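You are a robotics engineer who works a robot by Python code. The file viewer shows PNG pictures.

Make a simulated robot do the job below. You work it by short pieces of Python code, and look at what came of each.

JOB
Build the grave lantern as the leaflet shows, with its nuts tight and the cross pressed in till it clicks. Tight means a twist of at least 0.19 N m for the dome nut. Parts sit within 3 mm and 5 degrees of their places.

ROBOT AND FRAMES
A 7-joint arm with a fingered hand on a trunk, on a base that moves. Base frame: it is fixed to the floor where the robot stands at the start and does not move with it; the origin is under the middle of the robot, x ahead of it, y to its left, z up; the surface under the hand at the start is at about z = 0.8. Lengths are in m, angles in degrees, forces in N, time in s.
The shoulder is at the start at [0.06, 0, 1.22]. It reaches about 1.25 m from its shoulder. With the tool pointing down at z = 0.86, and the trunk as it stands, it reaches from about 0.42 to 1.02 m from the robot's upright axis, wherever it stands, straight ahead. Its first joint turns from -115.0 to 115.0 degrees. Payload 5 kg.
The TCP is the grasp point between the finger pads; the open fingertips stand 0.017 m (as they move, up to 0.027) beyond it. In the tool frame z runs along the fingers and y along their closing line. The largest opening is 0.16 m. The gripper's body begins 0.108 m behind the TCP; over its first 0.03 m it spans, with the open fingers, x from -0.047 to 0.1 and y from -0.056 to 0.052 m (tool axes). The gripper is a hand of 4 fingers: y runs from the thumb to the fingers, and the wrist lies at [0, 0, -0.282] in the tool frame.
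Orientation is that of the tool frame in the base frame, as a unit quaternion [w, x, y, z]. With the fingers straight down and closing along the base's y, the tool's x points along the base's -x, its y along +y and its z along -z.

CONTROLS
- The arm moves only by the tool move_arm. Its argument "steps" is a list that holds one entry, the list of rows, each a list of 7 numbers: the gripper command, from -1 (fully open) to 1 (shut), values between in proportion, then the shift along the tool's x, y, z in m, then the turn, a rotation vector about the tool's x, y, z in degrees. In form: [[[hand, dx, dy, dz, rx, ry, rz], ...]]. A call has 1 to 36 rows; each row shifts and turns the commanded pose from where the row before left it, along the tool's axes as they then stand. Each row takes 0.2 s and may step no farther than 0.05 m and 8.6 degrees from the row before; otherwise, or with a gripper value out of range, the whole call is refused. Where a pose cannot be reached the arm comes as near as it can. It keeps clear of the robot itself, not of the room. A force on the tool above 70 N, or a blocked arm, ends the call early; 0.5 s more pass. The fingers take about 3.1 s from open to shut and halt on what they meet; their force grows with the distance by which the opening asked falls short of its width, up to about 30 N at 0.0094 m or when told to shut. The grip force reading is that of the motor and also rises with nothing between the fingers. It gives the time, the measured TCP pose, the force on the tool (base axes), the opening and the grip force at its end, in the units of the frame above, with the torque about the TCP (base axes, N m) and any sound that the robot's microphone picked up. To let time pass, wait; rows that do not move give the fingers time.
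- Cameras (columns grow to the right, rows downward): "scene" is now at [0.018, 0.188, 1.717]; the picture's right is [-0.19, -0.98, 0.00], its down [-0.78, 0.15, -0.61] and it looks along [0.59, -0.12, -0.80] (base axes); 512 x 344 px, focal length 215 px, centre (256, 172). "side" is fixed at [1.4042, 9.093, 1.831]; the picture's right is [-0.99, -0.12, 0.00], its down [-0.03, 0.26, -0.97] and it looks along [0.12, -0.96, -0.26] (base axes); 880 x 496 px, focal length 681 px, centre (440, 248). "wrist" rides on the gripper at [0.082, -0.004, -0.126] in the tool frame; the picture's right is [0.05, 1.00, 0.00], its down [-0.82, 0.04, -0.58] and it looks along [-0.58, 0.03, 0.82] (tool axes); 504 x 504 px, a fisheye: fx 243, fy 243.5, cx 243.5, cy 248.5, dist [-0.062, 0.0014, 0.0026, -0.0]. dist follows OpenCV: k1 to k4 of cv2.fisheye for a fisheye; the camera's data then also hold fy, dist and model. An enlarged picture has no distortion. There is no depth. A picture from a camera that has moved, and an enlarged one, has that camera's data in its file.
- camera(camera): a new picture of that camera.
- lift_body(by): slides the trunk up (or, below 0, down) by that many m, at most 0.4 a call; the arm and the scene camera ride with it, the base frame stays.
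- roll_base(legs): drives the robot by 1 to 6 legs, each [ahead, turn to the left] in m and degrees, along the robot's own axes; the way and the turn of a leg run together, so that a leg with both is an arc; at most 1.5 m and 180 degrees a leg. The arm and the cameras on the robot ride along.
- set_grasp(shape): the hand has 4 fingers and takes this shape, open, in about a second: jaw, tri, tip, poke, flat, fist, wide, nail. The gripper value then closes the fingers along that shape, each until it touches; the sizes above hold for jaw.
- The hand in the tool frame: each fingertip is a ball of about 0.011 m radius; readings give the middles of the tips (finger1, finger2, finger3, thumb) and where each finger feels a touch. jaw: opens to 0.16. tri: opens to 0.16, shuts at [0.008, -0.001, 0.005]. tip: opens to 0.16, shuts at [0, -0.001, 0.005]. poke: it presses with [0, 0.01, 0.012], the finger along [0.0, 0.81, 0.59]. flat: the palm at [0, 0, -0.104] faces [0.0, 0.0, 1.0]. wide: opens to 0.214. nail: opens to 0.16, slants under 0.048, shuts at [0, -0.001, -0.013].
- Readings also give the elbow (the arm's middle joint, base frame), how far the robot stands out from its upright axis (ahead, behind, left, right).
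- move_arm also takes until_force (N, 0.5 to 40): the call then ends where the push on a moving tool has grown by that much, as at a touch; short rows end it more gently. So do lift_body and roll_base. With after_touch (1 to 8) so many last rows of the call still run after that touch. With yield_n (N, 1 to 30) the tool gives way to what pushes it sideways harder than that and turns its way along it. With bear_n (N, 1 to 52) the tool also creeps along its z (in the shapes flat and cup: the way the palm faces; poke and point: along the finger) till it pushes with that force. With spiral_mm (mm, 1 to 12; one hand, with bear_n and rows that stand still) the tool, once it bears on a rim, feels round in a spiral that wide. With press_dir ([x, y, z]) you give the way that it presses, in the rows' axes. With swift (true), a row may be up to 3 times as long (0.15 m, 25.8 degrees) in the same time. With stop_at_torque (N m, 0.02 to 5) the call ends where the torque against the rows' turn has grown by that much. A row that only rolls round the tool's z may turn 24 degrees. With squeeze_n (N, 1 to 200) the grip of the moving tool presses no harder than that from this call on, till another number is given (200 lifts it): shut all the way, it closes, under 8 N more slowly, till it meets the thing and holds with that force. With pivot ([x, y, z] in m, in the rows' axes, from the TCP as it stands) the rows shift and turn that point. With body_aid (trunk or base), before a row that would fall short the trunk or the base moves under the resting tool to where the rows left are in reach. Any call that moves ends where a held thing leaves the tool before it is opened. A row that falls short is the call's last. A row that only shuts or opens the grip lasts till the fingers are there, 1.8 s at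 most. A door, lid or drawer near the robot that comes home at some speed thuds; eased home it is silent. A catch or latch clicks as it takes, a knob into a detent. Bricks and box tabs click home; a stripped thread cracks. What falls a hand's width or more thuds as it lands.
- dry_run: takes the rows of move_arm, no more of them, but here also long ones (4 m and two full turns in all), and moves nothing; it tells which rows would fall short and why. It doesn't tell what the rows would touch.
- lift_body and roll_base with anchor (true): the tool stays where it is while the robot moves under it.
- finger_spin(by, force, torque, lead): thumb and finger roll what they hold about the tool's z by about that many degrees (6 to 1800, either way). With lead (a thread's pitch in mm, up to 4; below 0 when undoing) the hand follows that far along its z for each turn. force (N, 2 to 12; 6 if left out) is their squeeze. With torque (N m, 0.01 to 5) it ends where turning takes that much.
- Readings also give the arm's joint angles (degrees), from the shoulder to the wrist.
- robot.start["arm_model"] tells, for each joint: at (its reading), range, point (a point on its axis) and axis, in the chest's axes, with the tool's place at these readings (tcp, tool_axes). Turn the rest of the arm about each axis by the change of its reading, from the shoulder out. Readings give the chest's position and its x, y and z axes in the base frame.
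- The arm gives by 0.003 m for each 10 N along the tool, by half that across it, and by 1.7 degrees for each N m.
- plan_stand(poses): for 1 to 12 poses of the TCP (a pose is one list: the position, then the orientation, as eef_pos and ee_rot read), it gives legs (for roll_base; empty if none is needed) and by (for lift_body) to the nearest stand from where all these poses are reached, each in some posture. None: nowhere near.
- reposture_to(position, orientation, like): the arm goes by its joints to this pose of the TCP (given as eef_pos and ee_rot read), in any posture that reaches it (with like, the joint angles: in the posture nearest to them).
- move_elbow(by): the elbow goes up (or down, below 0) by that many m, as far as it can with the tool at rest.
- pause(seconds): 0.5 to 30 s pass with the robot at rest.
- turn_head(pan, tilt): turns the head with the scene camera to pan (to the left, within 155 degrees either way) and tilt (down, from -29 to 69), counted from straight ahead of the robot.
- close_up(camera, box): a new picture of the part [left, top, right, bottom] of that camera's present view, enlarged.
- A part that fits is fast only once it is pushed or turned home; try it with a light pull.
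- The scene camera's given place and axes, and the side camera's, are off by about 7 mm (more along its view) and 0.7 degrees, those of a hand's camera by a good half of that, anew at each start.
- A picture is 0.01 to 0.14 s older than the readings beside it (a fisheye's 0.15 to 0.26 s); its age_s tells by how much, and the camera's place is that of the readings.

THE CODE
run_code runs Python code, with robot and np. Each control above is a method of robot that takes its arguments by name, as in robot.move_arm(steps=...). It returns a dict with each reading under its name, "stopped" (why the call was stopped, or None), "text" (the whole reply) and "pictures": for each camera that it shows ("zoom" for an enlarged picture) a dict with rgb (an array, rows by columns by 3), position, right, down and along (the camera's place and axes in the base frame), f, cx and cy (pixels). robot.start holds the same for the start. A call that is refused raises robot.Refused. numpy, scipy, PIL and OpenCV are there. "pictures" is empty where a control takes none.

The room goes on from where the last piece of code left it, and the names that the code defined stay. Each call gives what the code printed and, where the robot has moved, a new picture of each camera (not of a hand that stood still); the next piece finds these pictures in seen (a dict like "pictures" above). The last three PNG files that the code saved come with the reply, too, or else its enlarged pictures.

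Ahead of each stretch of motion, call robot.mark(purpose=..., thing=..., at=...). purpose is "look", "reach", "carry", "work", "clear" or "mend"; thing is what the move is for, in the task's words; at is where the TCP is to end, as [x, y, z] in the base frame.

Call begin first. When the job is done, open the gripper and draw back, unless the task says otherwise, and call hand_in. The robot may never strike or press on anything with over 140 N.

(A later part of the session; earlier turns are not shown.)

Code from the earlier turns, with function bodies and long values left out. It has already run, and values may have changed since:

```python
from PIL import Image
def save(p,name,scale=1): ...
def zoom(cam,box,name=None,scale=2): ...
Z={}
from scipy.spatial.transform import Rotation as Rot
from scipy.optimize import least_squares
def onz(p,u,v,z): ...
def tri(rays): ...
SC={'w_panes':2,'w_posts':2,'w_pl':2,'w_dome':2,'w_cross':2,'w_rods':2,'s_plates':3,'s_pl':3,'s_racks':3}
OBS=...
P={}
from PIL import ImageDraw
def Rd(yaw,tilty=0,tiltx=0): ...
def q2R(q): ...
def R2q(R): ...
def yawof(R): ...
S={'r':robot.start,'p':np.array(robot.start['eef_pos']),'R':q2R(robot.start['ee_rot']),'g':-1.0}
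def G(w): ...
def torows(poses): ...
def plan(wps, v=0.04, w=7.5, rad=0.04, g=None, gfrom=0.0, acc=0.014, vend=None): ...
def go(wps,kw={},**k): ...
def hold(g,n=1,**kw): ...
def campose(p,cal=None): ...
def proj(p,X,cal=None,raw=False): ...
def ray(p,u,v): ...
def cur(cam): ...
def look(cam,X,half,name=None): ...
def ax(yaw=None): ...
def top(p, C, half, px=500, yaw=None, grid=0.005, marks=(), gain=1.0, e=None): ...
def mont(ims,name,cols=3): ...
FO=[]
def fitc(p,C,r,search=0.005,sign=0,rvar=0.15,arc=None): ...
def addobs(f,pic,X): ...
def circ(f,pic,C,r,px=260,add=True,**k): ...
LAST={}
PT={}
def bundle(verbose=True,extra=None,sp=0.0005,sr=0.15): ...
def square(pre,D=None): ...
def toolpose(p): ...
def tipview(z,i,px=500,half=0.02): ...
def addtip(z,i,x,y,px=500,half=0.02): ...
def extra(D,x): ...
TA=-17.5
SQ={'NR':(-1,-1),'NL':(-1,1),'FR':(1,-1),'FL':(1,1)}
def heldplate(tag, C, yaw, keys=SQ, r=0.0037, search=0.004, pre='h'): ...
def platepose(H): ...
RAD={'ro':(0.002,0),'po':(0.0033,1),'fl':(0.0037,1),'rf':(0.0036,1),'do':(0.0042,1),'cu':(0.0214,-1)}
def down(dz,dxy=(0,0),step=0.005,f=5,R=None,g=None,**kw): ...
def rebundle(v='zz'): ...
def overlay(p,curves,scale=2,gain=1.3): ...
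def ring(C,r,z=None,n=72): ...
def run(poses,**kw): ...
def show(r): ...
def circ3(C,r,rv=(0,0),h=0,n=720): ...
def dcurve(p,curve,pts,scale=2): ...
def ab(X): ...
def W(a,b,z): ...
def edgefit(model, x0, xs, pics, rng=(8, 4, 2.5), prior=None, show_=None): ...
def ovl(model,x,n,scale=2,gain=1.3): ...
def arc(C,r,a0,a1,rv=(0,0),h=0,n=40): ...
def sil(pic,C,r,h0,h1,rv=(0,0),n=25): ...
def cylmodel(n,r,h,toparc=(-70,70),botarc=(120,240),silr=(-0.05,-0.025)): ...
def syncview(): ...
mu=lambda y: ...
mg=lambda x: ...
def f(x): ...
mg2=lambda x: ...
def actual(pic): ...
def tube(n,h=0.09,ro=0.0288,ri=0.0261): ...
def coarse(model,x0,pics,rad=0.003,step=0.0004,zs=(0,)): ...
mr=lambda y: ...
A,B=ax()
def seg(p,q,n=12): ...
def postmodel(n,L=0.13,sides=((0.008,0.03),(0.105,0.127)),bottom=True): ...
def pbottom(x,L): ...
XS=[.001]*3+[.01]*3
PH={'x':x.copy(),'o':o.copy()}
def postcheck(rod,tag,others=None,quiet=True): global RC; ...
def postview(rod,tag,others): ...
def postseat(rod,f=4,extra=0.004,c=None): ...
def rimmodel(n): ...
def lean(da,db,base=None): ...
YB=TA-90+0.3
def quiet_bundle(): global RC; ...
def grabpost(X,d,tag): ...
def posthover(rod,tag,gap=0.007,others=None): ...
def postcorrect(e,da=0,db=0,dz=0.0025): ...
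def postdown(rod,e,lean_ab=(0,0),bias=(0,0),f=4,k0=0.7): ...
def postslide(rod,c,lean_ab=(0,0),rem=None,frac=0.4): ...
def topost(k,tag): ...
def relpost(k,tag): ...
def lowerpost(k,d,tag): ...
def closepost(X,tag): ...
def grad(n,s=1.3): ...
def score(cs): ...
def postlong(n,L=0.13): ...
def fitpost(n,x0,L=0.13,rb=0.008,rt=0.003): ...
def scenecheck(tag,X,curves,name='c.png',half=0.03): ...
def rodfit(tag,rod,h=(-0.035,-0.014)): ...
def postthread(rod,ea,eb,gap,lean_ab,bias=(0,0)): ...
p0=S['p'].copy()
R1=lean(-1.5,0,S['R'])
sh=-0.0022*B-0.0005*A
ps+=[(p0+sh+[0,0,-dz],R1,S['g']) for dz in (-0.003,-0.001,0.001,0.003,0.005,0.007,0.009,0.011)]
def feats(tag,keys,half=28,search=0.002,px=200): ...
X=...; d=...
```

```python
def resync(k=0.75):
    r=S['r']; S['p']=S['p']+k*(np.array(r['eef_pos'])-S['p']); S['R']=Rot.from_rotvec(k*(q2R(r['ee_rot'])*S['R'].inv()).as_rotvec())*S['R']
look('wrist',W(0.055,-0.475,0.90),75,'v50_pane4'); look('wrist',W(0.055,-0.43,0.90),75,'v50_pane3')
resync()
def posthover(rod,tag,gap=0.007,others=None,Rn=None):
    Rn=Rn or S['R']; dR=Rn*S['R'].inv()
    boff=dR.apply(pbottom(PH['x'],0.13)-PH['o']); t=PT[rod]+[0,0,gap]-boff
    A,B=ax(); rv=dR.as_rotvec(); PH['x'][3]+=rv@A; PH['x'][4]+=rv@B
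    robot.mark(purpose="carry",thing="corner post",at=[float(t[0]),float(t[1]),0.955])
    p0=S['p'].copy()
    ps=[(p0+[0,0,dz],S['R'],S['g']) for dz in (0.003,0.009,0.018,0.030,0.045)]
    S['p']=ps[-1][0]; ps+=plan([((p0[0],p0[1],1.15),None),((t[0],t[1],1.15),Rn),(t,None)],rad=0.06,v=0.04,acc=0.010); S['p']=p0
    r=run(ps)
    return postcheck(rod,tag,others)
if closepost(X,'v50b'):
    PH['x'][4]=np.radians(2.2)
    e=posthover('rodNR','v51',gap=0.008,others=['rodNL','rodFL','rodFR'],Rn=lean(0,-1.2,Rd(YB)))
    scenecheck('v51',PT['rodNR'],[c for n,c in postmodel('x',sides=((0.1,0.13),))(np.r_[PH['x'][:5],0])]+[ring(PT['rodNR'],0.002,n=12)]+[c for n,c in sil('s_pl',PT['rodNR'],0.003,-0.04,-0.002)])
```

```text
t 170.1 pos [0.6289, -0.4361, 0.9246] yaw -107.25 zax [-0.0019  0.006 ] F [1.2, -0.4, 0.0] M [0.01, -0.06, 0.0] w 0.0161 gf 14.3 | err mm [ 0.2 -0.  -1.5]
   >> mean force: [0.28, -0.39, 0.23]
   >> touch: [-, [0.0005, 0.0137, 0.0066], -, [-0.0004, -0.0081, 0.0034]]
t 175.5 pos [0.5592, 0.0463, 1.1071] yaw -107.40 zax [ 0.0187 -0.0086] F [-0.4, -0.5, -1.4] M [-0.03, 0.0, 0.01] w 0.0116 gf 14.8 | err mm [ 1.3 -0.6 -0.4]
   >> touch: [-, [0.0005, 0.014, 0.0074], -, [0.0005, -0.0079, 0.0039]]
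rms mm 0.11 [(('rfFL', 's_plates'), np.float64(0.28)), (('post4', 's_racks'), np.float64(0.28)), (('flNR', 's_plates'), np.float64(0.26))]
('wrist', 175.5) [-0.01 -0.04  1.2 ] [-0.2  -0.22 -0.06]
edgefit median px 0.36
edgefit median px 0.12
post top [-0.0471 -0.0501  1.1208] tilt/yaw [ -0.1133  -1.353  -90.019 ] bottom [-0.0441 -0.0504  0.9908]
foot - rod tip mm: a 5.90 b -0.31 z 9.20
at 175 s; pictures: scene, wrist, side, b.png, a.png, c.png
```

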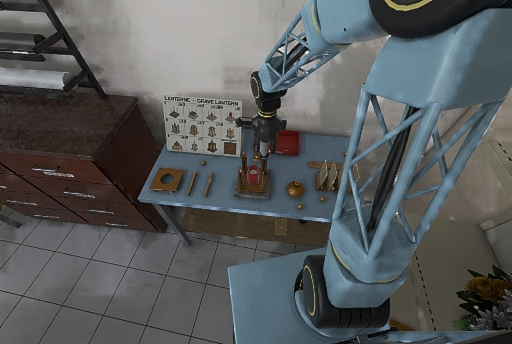

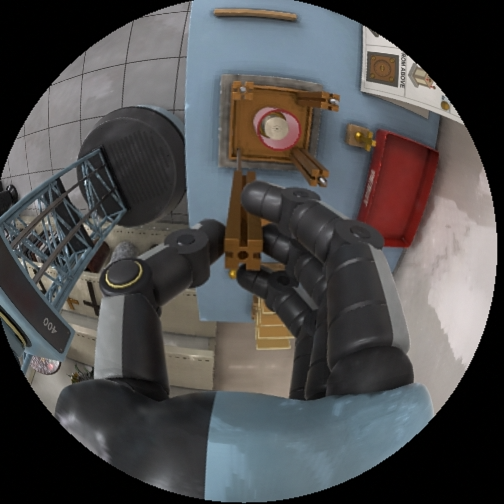

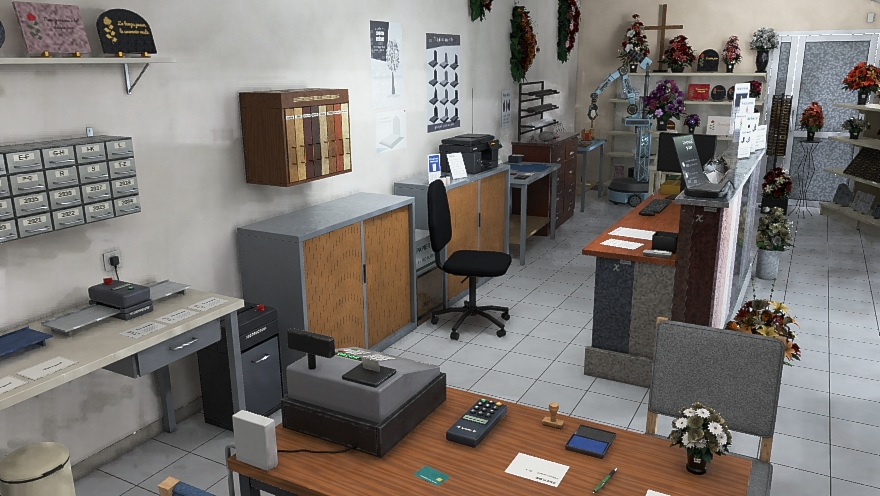

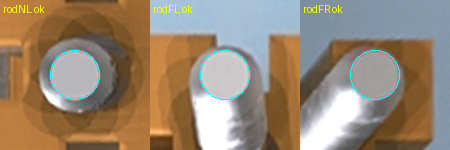

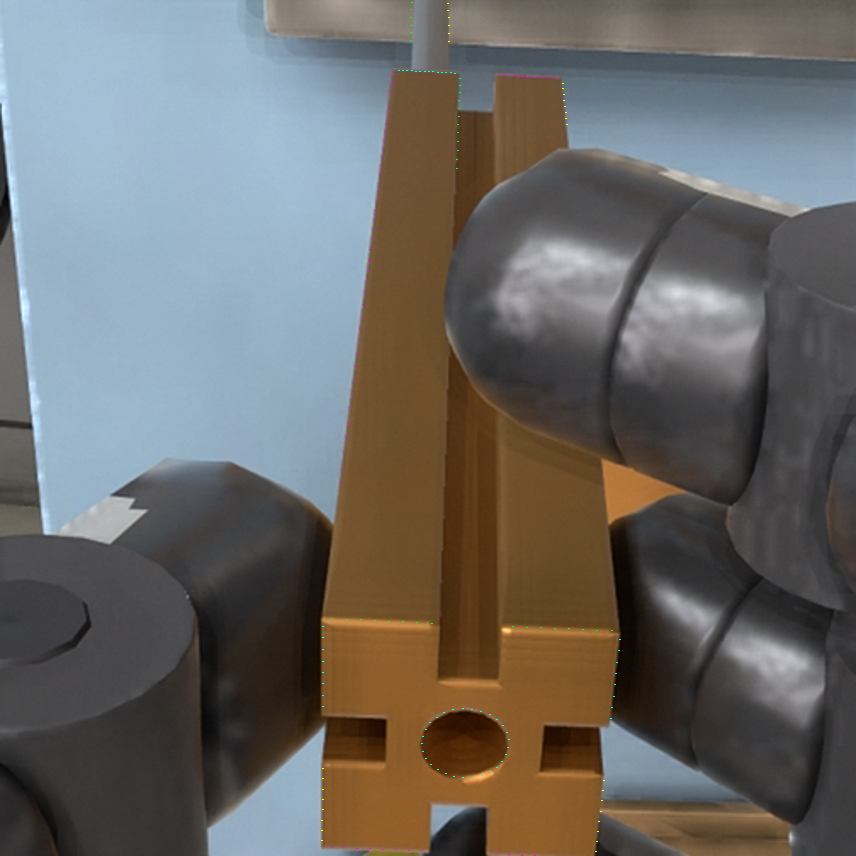

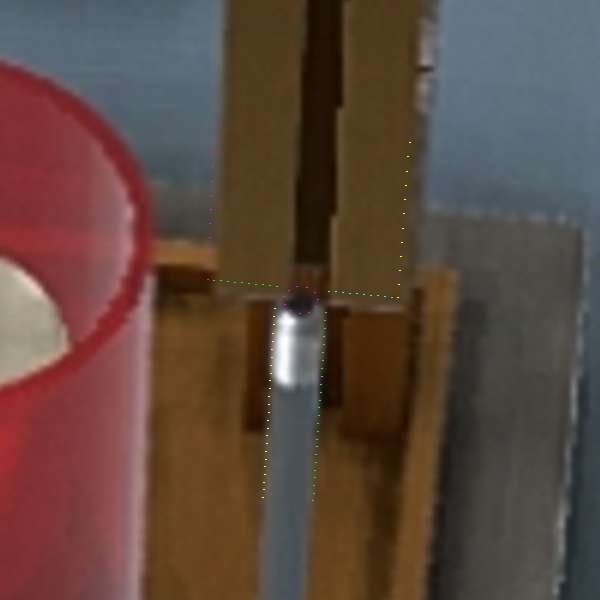

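```python
postcorrect(np.array([*(0.0059*A-0.0009*B)[:2],0]),0,1.2,dz=0.003)
e=postcheck('rodNR','v52',['rodNL','rodFL','rodFR'])
scenecheck('v52',PT['rodNR'],[c for n,c in postmodel('x',sides=((0.1,0.13),))(np.r_[PH['x'][:5],0])]+[ring(PT['rodNR'],0.002,n=12)]+[c for n,c in sil('s_pl',PT['rodNR'],0.003,-0.04,-0.002)])
```

```text
t 176.3 pos [0.5554, 0.0485, 1.1051] yaw -107.41 zax [ 0.0047 -0.0064] F [-0.5, 0.3, -0.9] M [-0.01, -0.05, 0.02] w 0.0116 gf 14.0 | err mm [ 0.5 -0.3  0.6]
   >> touch: [-, [0.0003, 0.0136, 0.0072], -, [-0.0003, -0.0081, 0.0035]]
rms mm 0.10 [(('rfFL', 's_plates'), np.float64(0.28)), (('post4', 's_racks'), np.float64(0.28)), (('flNR', 's_plates'), np.float64(0.26))]
('wrist', 176.3) [-0.01 -0.11  0.08] [-0.07 -0.02  0.02]
edgefit median px 0.45
edgefit median px 0.15
post top [-0.0503 -0.0487  1.1168] tilt/yaw [ -0.7552  -0.4908 -90.1507] bottom [-0.0492 -0.0504  0.9868]
foot - rod tip mm: a 0.75 b -0.37 z 5.22
at 176 s; pictures: scene, wrist, side, b.png, a.png, c.png
```

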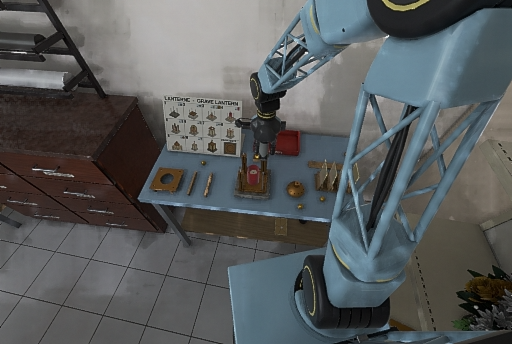

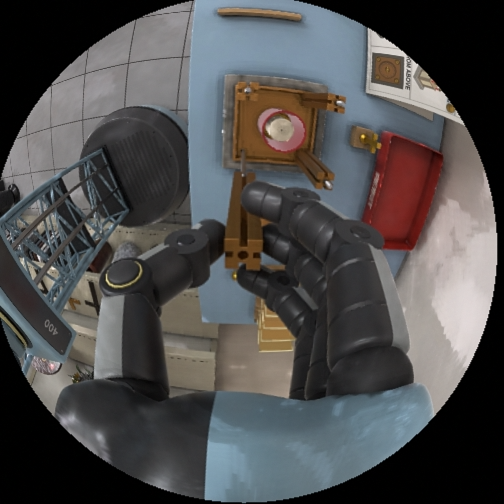

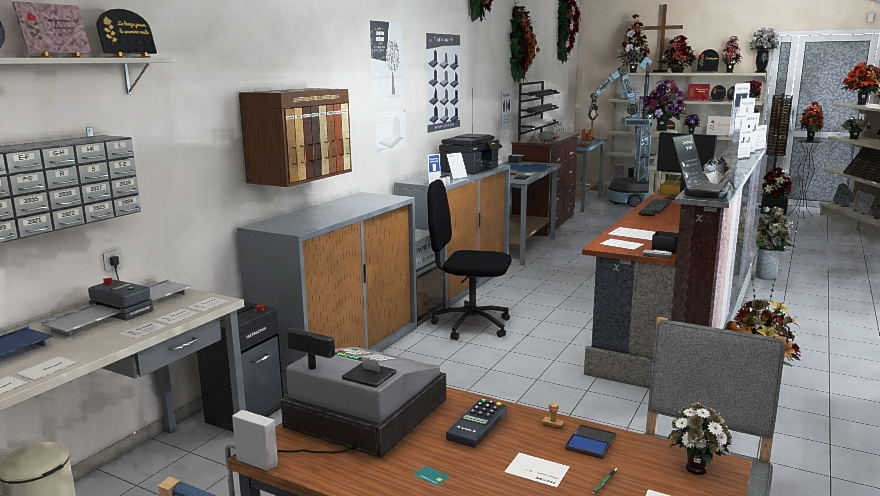

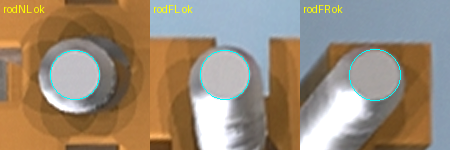

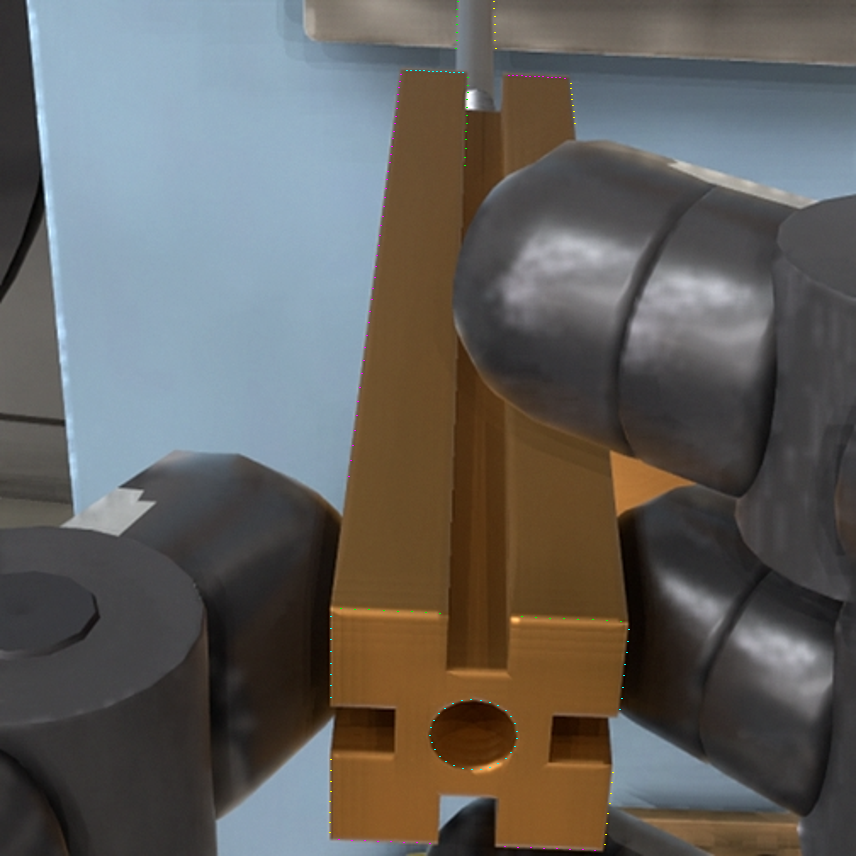

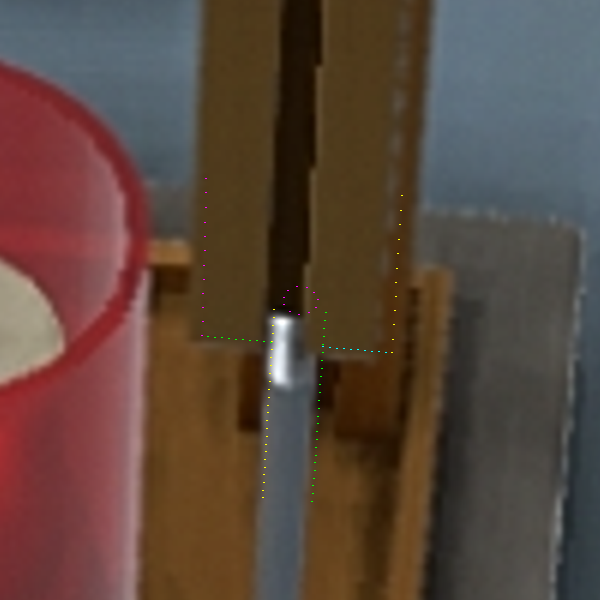

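```python
PH['x'][3]=np.radians(-0.2)
r=postthread('rodNR',0.0007,0.0003,0.0045,(0.8,0),bias=(0.0002,0.0))
PH['x'][3:5]=0
e=postcheck('rodNR','v53',['rodNL','rodFL','rodFR'])
```

```text
t 178.2 pos [0.555, 0.0486, 1.0853] yaw -107.50 zax [ 0.0047 -0.0065] F [0.5, 0.3, -1.9] M [0.03, -0.03, 0.01] w 0.0116 gf 14.3 | err mm [ 0.9 -0.2 -0.7]
   >> touch: [-, [0.0001, 0.0141, 0.007], -, [0.0, -0.0076, 0.0043]]
t 180.9 pos [0.5568, 0.047, 0.964] yaw -107.50 zax [0.0049 0.0136] F [0.4, -0.3, -0.5] M [-0.01, -0.05, 0.0] w 0.0115 gf 14.1 | err mm [ 1.5 -0.9 -0.4]
   >> touch: [-, [-0.0001, 0.0143, 0.0068], -, [-0.0005, -0.0085, 0.004]]
t 182.6 pos [0.5567, 0.0463, 0.9515] yaw -107.50 zax [0.0049 0.0136] F [0.4, 0.1, 0.8] M [0.01, 0.03, -0.01] w 0.0115 gf 13.9 | err mm [ 1.4 -1.6  0. ]
   >> touch: [-, [-0.0004, 0.0136, 0.0067], -, [0.0002, -0.009, 0.0032]]
   >> stopped in row 6: the force on the tool changed by as much as was asked; the commanded pose now lies on the row's line, as far along as the tool got
rms mm 0.10 [(('rfFL', 's_plates'), np.float64(0.28)), (('post4', 's_racks'), np.float64(0.28)), (('flNR', 's_plates'), np.float64(0.26))]
('wrist', 182.6) [-0.15 -0.21 -0.39] [-0.06  0.14  0.03]
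edgefit median px 0.40
edgefit median px 0.28
post top [-0.0495 -0.0498  0.9638] tilt/yaw [ -0.2809   0.1379 -90.0064] bottom [-0.0498 -0.0504  0.8338]
foot - rod tip mm: a 0.12 b -0.39 z -147.81
at 183 s; pictures: scene, wrist, side, b.png, a.png
```

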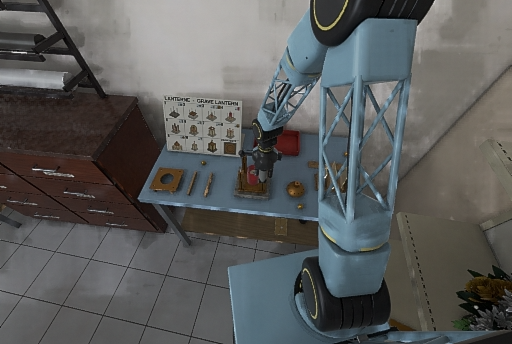

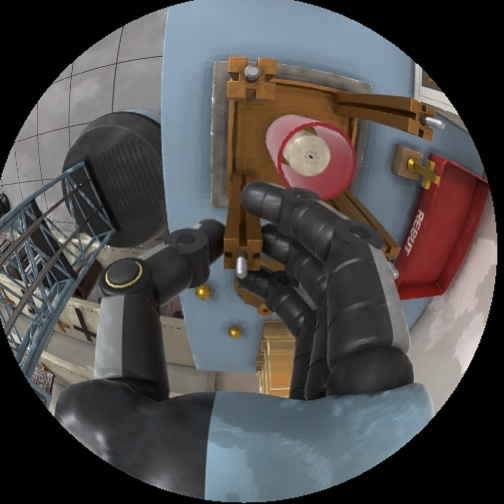

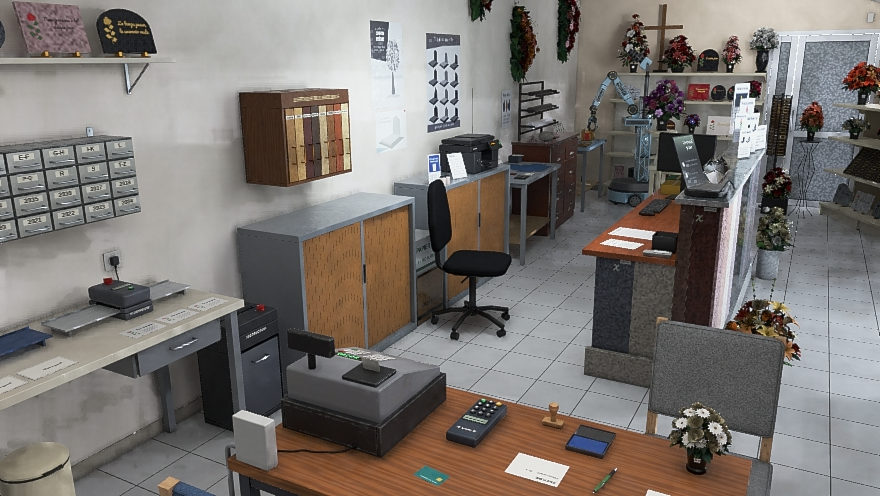

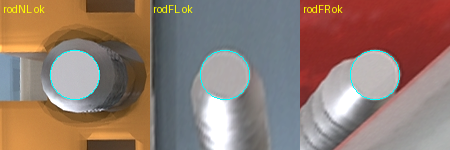

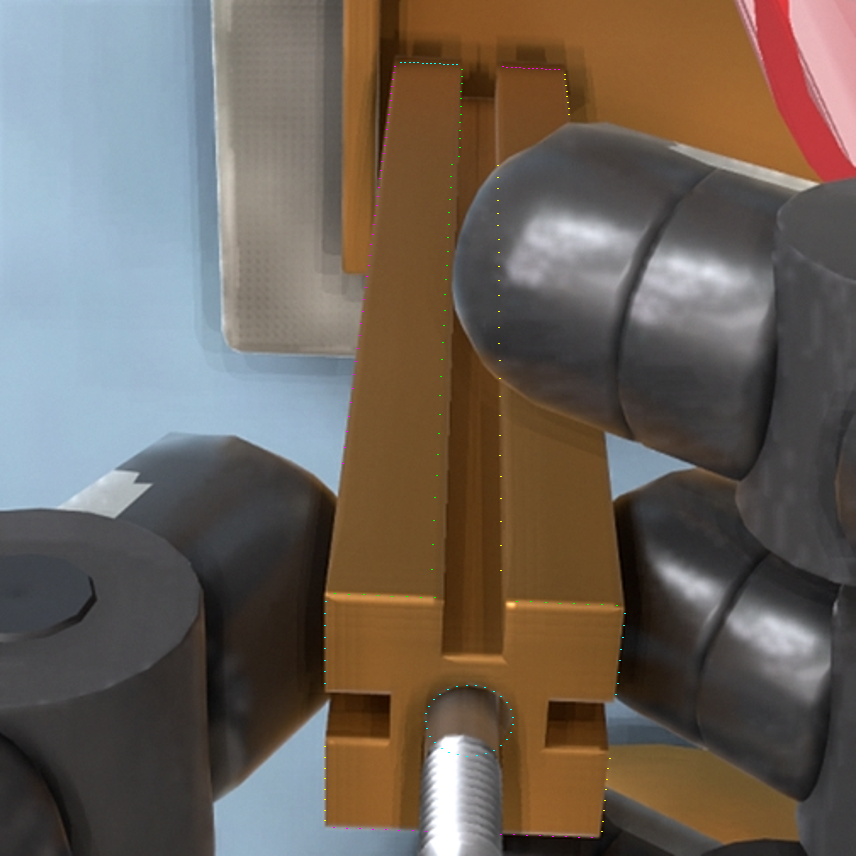

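```python
for n in('v28_pane12','v28_pane34'): Z[n]['dp'],Z[n]['dr']=Z['v28_post1']['dp'],Z['v28_post1']['dr']
mont([overlay(Z[n],[],1.8,1.2) for n in('v28_pane12','v28_pane34')],'a.png')
mont([overlay(Z[n],[],1.8,1.2) for n in('v44_pane2','v44_pane3')],'b.png')
for k in P:
    if k.startswith('pane'): print(k,ab(tri([ray(Z[n],u/SC[n],v/SC[n]) for n,u,v in OBS[k]])[0]))
```

```text
pane1F [ 0.0924 -0.338   0.933 ]
pane1N [ 0.008  -0.3385  0.9319]
pane2F [ 0.0929 -0.3817  0.9325]
pane2N [ 0.0089 -0.3825  0.9306]
pane3F [ 0.0928 -0.4317  0.9324]
pane3N [ 0.0084 -0.4327  0.9308]
at 183 s; pictures: a.png, b.png
```

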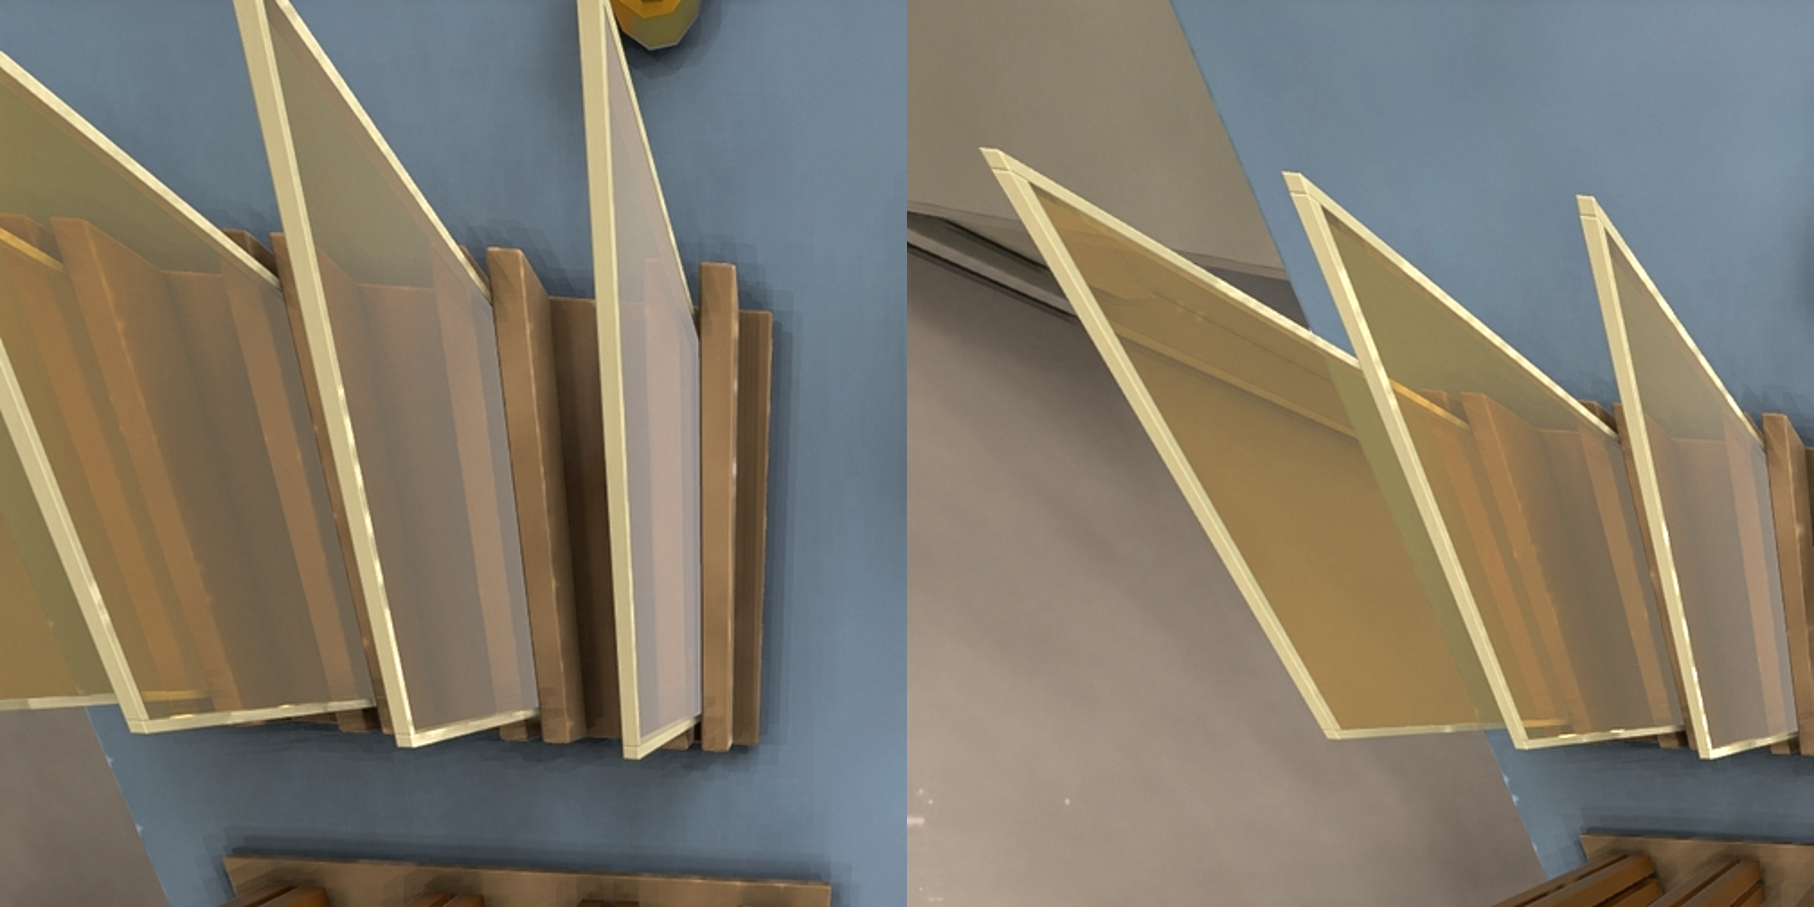

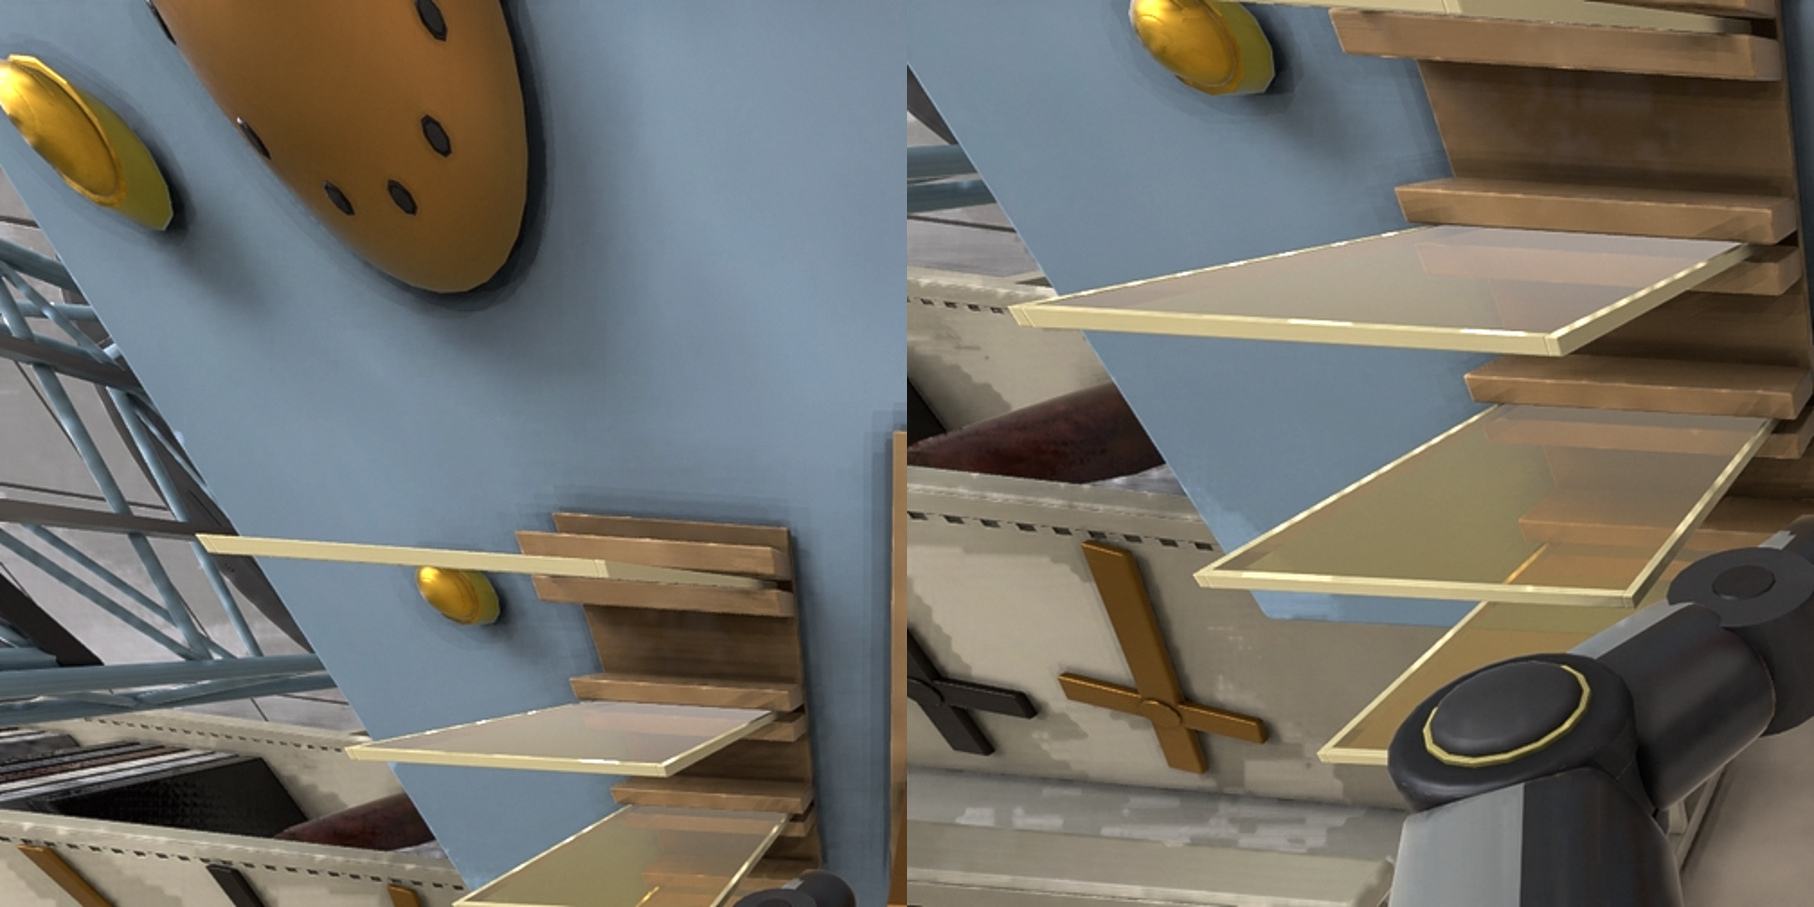

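```python
O={'1F':[('v28_pane12',632,758),('v44_pane2',608,568)],
'2F':[('v28_pane12',406,747),('v28_pane34',800,759),('v44_pane3',654,346)],
'2N':[('v28_pane34',679,197),('v44_pane3',107,315)],
'3F':[('v28_pane34',615,749),('v44_pane3',726,600)],
'3N':[('v28_pane34',385,172),('v44_pane3',291,580)]}
for k,o in O.items():
    x,e=tri([ray(Z[n],u/1.8,v/1.8) for n,u,v in o]); print(k,ab(x),np.round(e,4))
zt=0.9325
for n,u,v in [('v28_pane34',82,148),('v28_pane34',426,738),('v28_pane34',385,172),('v28_pane34',615,749),('v28_pane34',679,197),('v28_pane34',800,759),('v28_pane12',632,758),('v44_pane2',200,543),('v28_pane12',623,757),('v28_pane12',641,757)]:
    print(n,u,v,ab(onz(Z[n],u/1.8,v/1.8,zt)))
A,B=ax(); up=np.array([0,0,1.])
mont([top(Z['v28_pane12'],W(0.09,-0.338,zt),0.012,480,grid=0.001),top(Z['v44_pane2'],W(0.05,-0.338,0.87),0.075,480,grid=0.005,e=(up,A))],'a.png')
```

```text
1F [ 0.0931 -0.3376  0.9333] [0.0009 0.0009]
2F [ 0.0931 -0.381   0.9333] [0.0007 0.0004 0.0011]
2N [ 0.0077 -0.3807  0.9336] [0.0008 0.0008]
3F [ 0.093  -0.4306  0.9334] [0.0011 0.0011]
3N [ 0.0073 -0.4311  0.9331] [0.0008 0.0008]
v28_pane34 82 148 [ 0.0068 -0.4832  0.9325]
v28_pane34 426 738 [ 0.0929 -0.4832  0.9325]
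v28_pane34 385 172 [ 0.0068 -0.4326  0.9325]
v28_pane34 615 749 [ 0.0931 -0.4325  0.9325]
v28_pane34 679 197 [ 0.0069 -0.3821  0.9325]
v28_pane34 800 759 [ 0.0932 -0.3819  0.9325]
v28_pane12 632 758 [ 0.0929 -0.3386  0.9325]
v44_pane2 200 543 [ 0.0059 -0.337   0.9325]
v28_pane12 623 757 [ 0.0928 -0.3403  0.9325]
v28_pane12 641 757 [ 0.0927 -0.3368  0.9325]
at 183 s; pictures: a.png
```

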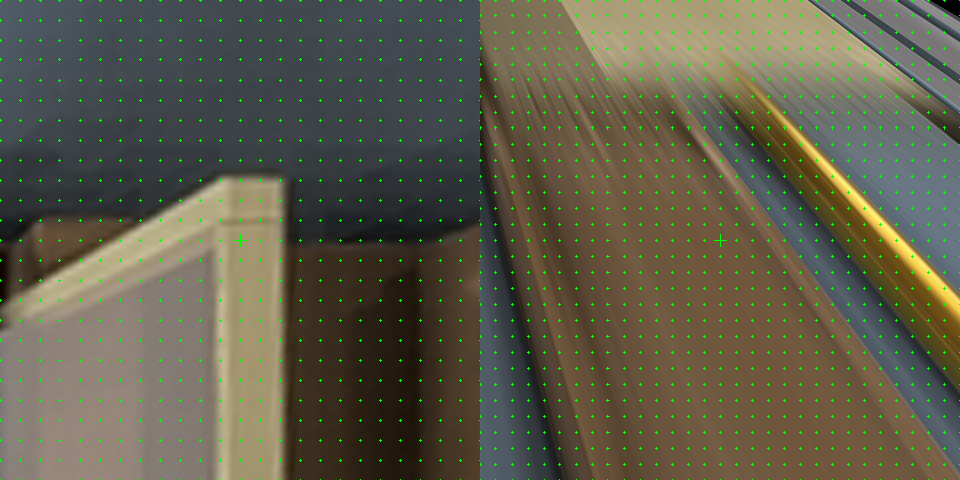

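```python
p0=S['p'].copy()
robot.mark(purpose="clear",thing="corner post",at=[float(p0[0]),float(p0[1]-0.04),1.06])
hold(G(0.040),1)
r=go([((p0[0],p0[1],1.045),Rd(YB)),((p0[0],p0[1]-0.05,1.07),Rd(YB+12))],rad=0.04,g=G(0.09),gfrom=0.5,acc=0.008)
PANE={4:W(0.050,-0.4825,0.933),3:W(0.050,-0.432,0.933),2:W(0.050,-0.3815,0.933),1:W(0.050,-0.3383,0.933)}
robot.mark(purpose="reach",thing="glass pane",at=[float(v) for v in PANE[4]])
r=robot.set_grasp(shape="tri"); S['r']=r; S['g']=-1.0; show(r); print(r['fingertips'])
ims=feats('v54',['rodNL','rodFL','rodFR','rodNR'],search=0.003,px=150); quiet_bundle()
z=look('wrist',W(0,0,0.96),95,'v54_top'); z['dp'],z['dr']=Z['v54_rodNL']['dp'],Z['v54_rodNL']['dr']
top(z,W(0,0,0.9635),0.07,1120,grid=0,marks=[(PT['rod'+k],0.003) for k in SQ]).save('a.png')
```

```text
t 184.3 pos [0.5566, 0.0462, 0.9514] yaw -107.50 zax [0.0049 0.0136] F [0.3, 0.9, 0.0] M [0.06, -0.01, 0.01] w 0.0391 gf 0.2 | err mm [ 1.3 -1.7 -0.1]
   >> mean force: [0.08, 0.28, 0.43]
t 186.4 pos [0.5547, -0.002, 1.0723] yaw -95.51 zax [-0.0016 -0.0042] F [0.0, 0.0, -0.2] M [0.03, -0.05, 0.02] w 0.0898 gf 0.0 | err mm [-0.6  0.1  2.3]
t 187.3 pos [0.5548, -0.0018, 1.0721] yaw -95.59 zax [-0.0016 -0.0042] F [0.5, 0.0, 0.7] M [-0.03, -0.02, 0.03] w 0.1584 gf 0.2 | err mm [-0.5  0.3  2.1]
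[[0.0297, 0.0887, 0.0058], [-0.0001, 0.089, 0.0069], [-0.0296, 0.1224, -0.0125], [-0.0002, -0.0886, 0.0056]]
wrist mm [ 4.7159 -4.1519 -3.4137] deg [-0.1614 -0.5377  0.0578] sd [0.2364 0.3552 0.4969] [0.0684 0.0606 0.0602]
rms mm 0.10 [(('rfFL', 's_plates'), np.float64(0.28)), (('post4', 's_racks'), np.float64(0.28)), (('flNR', 's_plates'), np.float64(0.26))]
('wrist', 187.3) [-0.24 -0.08 -0.02] [-0.06  0.15  0.04]
at 187 s; pictures: scene, wrist, side, a.png
```

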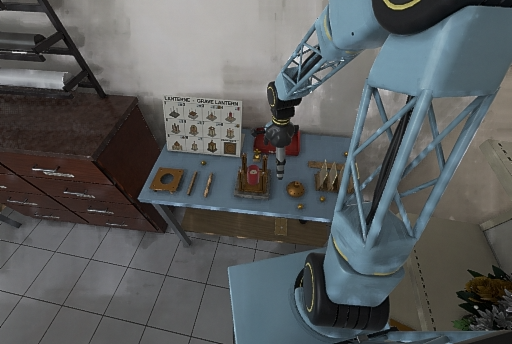

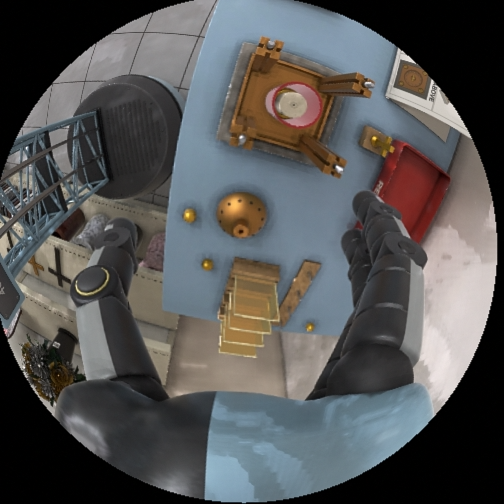

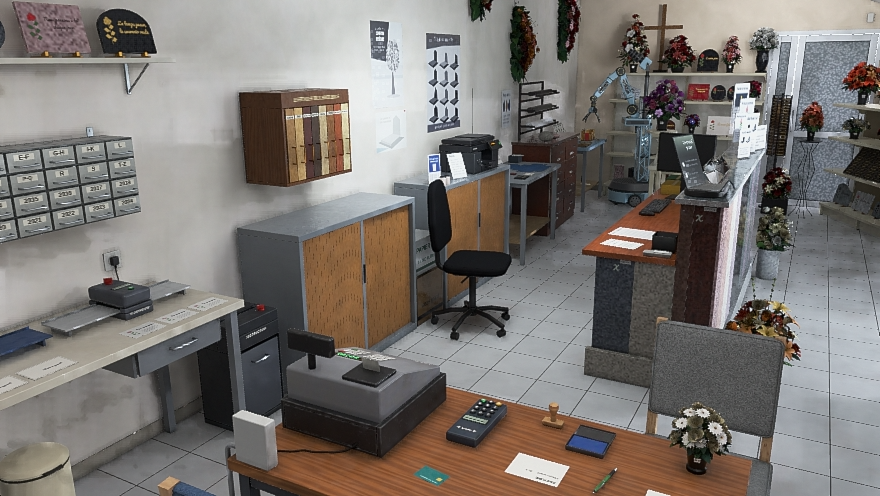

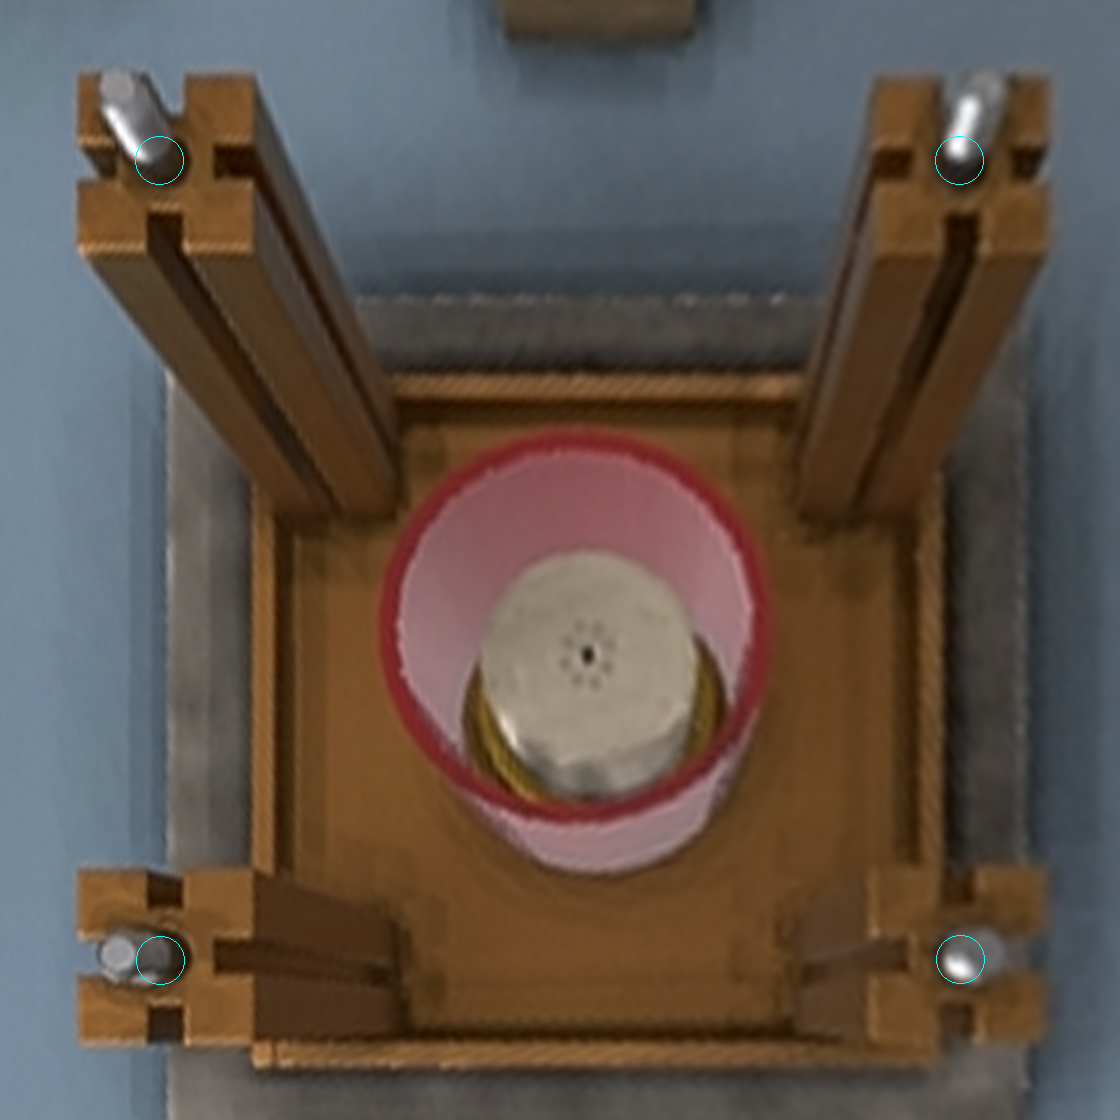

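```python
POST={'FL':W(0.0495,0.0492,0.9635),'FR':W(0.0493,-0.0504,0.9635),'NL':W(-0.0496,0.0493,0.9635),'NR':W(-0.0494,-0.0498,0.9635)}
r=robot.set_grasp(shape="tip"); S['r']=r; S['g']=-1.0
resync(0.6)
A,B=ax(); t=PANE[4]-0.001*B
p0=S['p'].copy()
r=go([((t[0],t[1],1.06),Rd(TA)),((t[0],t[1],0.965),None)],rad=0.06,g=G(0.018),acc=0.008,v=0.035)
print(r['fingertips'])
z=look('wrist',PANE[4]-[0,0,0.03],95,'v55_p'); save(z,'a.png',2)
```

```text
t 192.4 pos [0.5244, -0.3985, 0.9634] yaw -17.49 zax [0.0043 0.0014] F [0.0, 0.8, -0.3] M [0.01, 0.0, 0.01] w 0.0186 gf 0.0 | err mm [-0.2 -1.1 -1.6]
[[0.0298, 0.1246, -0.0149], [0.0001, 0.0191, 0.0057], [-0.0299, 0.1229, -0.0138], [-0.0004, -0.0213, 0.0036]]
at 192 s; pictures: scene, wrist, side, a.png
```

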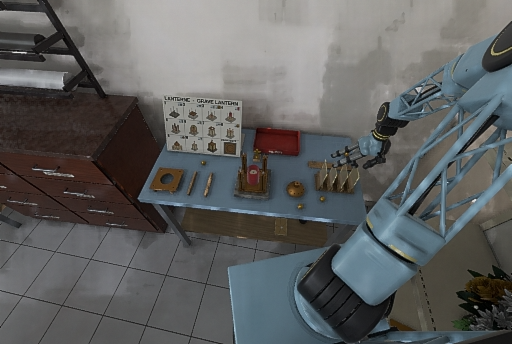

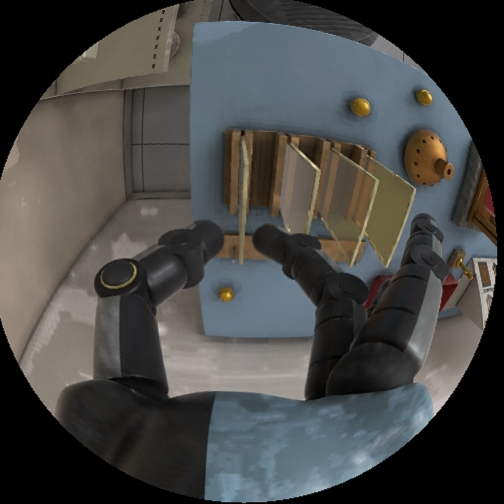

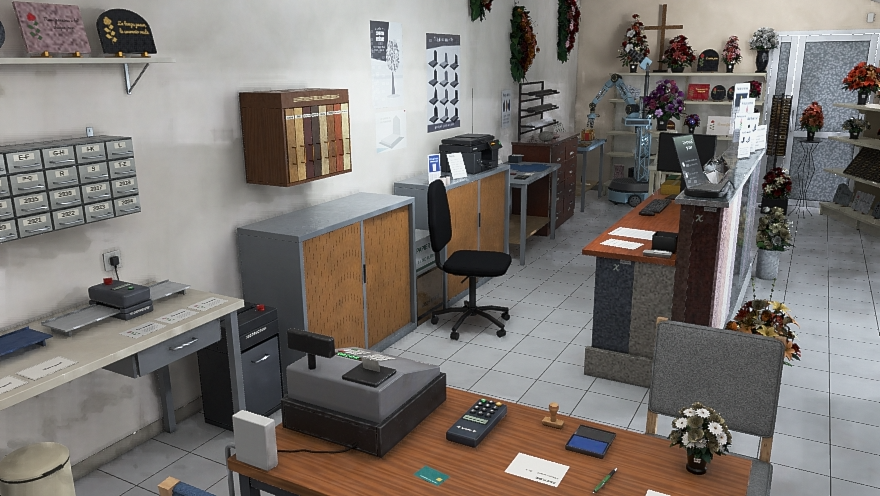

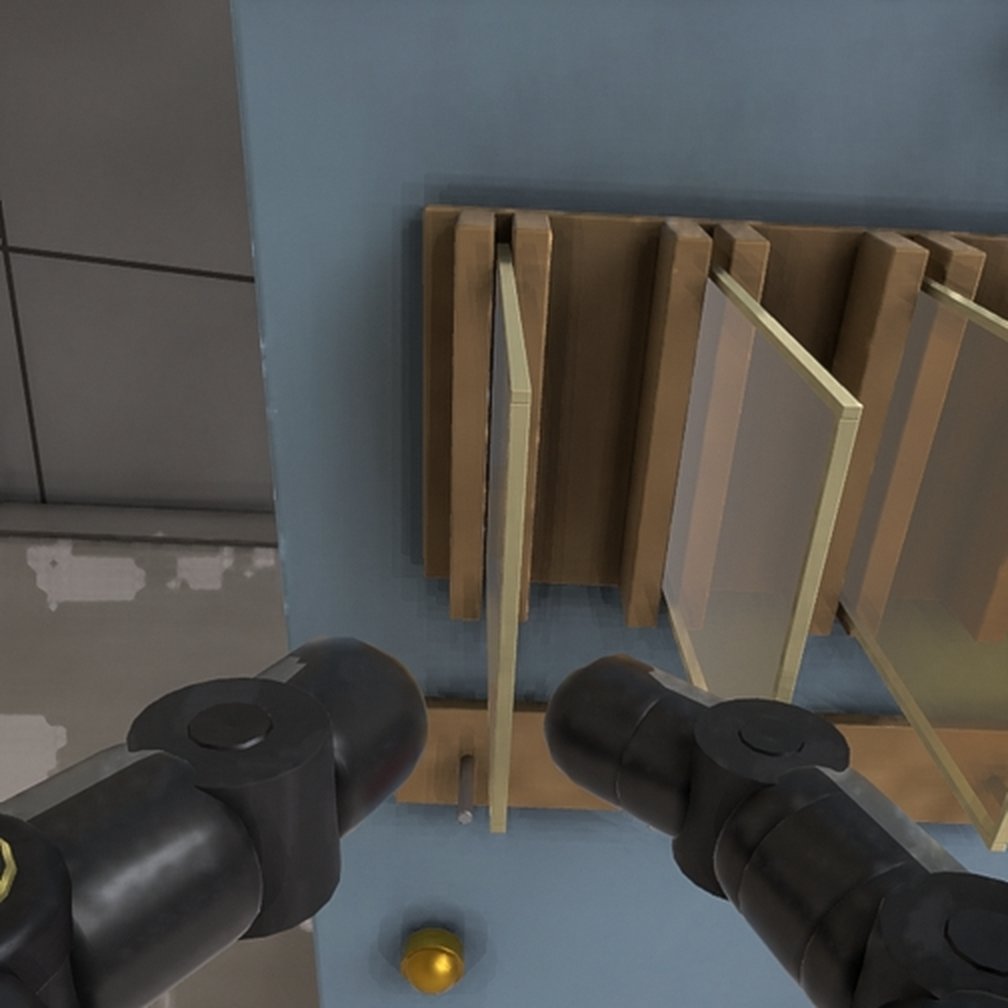

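```python
PW,PT_,PHt=0.043,0.0016,0.127
def paneM(x):
    A,B=ax(); return (Rot.from_rotvec(x[3]*A+x[4]*B)*Rot.from_euler('z',TA+np.degrees(x[5]),degrees=True)).as_matrix()
def panepts(x,L): return x[:3]+np.array(L,float)@paneM(x).T
def panemodel(n,depth=None,ends=True):
    def m(x):
        T=lambda c:(n,panepts(x,c)); w,t=PW,PT_; H=PHt if depth is None else depth; o=[]
        for s in(1,-1):
            o+=[T(seg([-w+.003,s*t,0],[-0.014,s*t,0],14)),T(seg([0.016,s*t,0],[w-.003,s*t,0],12)),T(seg([-w,s*t,-0.004],[-w,s*t,-H+.003],30))]
        o+=[T(seg([w,-.001,0],[w,.001,0],8)),T(seg([-w,-.001,0],[-w,.001,0],8))]
        if depth is None: o.append(T(seg([-w,-.001,-H],[-w,.001,-H],8)))
        return o
    return m
def panefrom(n,near,far,bot=None,x0=None,scale=2,fixz=None,H=None):
    # pose from picked corners (middle of the edge's thickness)
    z=Z[n]; L=[[-PW,0,0],[PW,0,0]]+([[-PW,0,-(H or PHt)]] if bot else []); U=np.array([near,far]+([bot] if bot else []))/scale
    def f(x):
        e=list((proj(z,panepts(x,L))-U).ravel())
        if not bot: e+=[(x[3]-x0[3])*300,(x[4]-x0[4])*300]
        if fixz: e.append((x[2]-fixz)/0.0003)
        return e
    return least_squares(f,x0,x_scale=XS).x
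def prel(x,o=None):
    o=np.array(S['r']['eef_pos']) if o is None else o; R=q2R(S['r']['ee_rot']); d=R.inv().apply(x[:3]-o); print('pane top',ab(x[:3]),'rot',np.degrees(x[3:]),'in tool mm',d*1000); return x[:3]-o
x=panefrom('v55_p',(520,391),(498,832),x0=np.r_[PANE[4],-0.02,0,0]); d=prel(x)
def lowerpane(d,depth=0.005,yo=0.0):
    A,B=ax(); sh=np.r_[(d-yo*B)[:2],0]; p0=S['p'].copy(); dz=-d[2]+depth; n=7
    return run([(p0+sh*min(1,(i+1)/2)+[0,0,-dz*(i+1)/n],S['R'],S['g']) for i in range(n)],until_force=2.5)
r=lowerpane(d,yo=0.001)
z=look('wrist',PANE[4]-[0,0,0.025],100,'v56_p'); 
m=panemodel('v56_p',depth=0.09); x[:3]+=coarse(m,x,['v56_p'],rad=0.003)
x=edgefit(m,x,XS,['v56_p'],rng=(4,2.5),prior=lambda q:[q[4]*1000]); d=prel(x)
mont([ovl(m,x,'v56_p',2)],'a.png')
```

```text
pane top [ 0.0509 -0.4815  0.9322] rot [-1.1459 -0.      0.3228] in tool mm [-0.6863  2.9586 31.2554]
t 194.3 pos [0.5278, -0.3955, 0.9286] yaw -17.49 zax [0.0043 0.0014] F [0.4, 0.0, 0.2] M [0.04, 0.03, 0.01] w 0.0186 gf 0.0 | err mm [ 1.8  0.2 -0.2]
edgefit median px 0.13
pane top [ 0.0517 -0.4812  0.9312] rot [-1.5449 -0.002   0.0341] in tool mm [ 0.7304 -0.5054 -2.6304]
at 194 s; pictures: scene, wrist, side, a.png
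```

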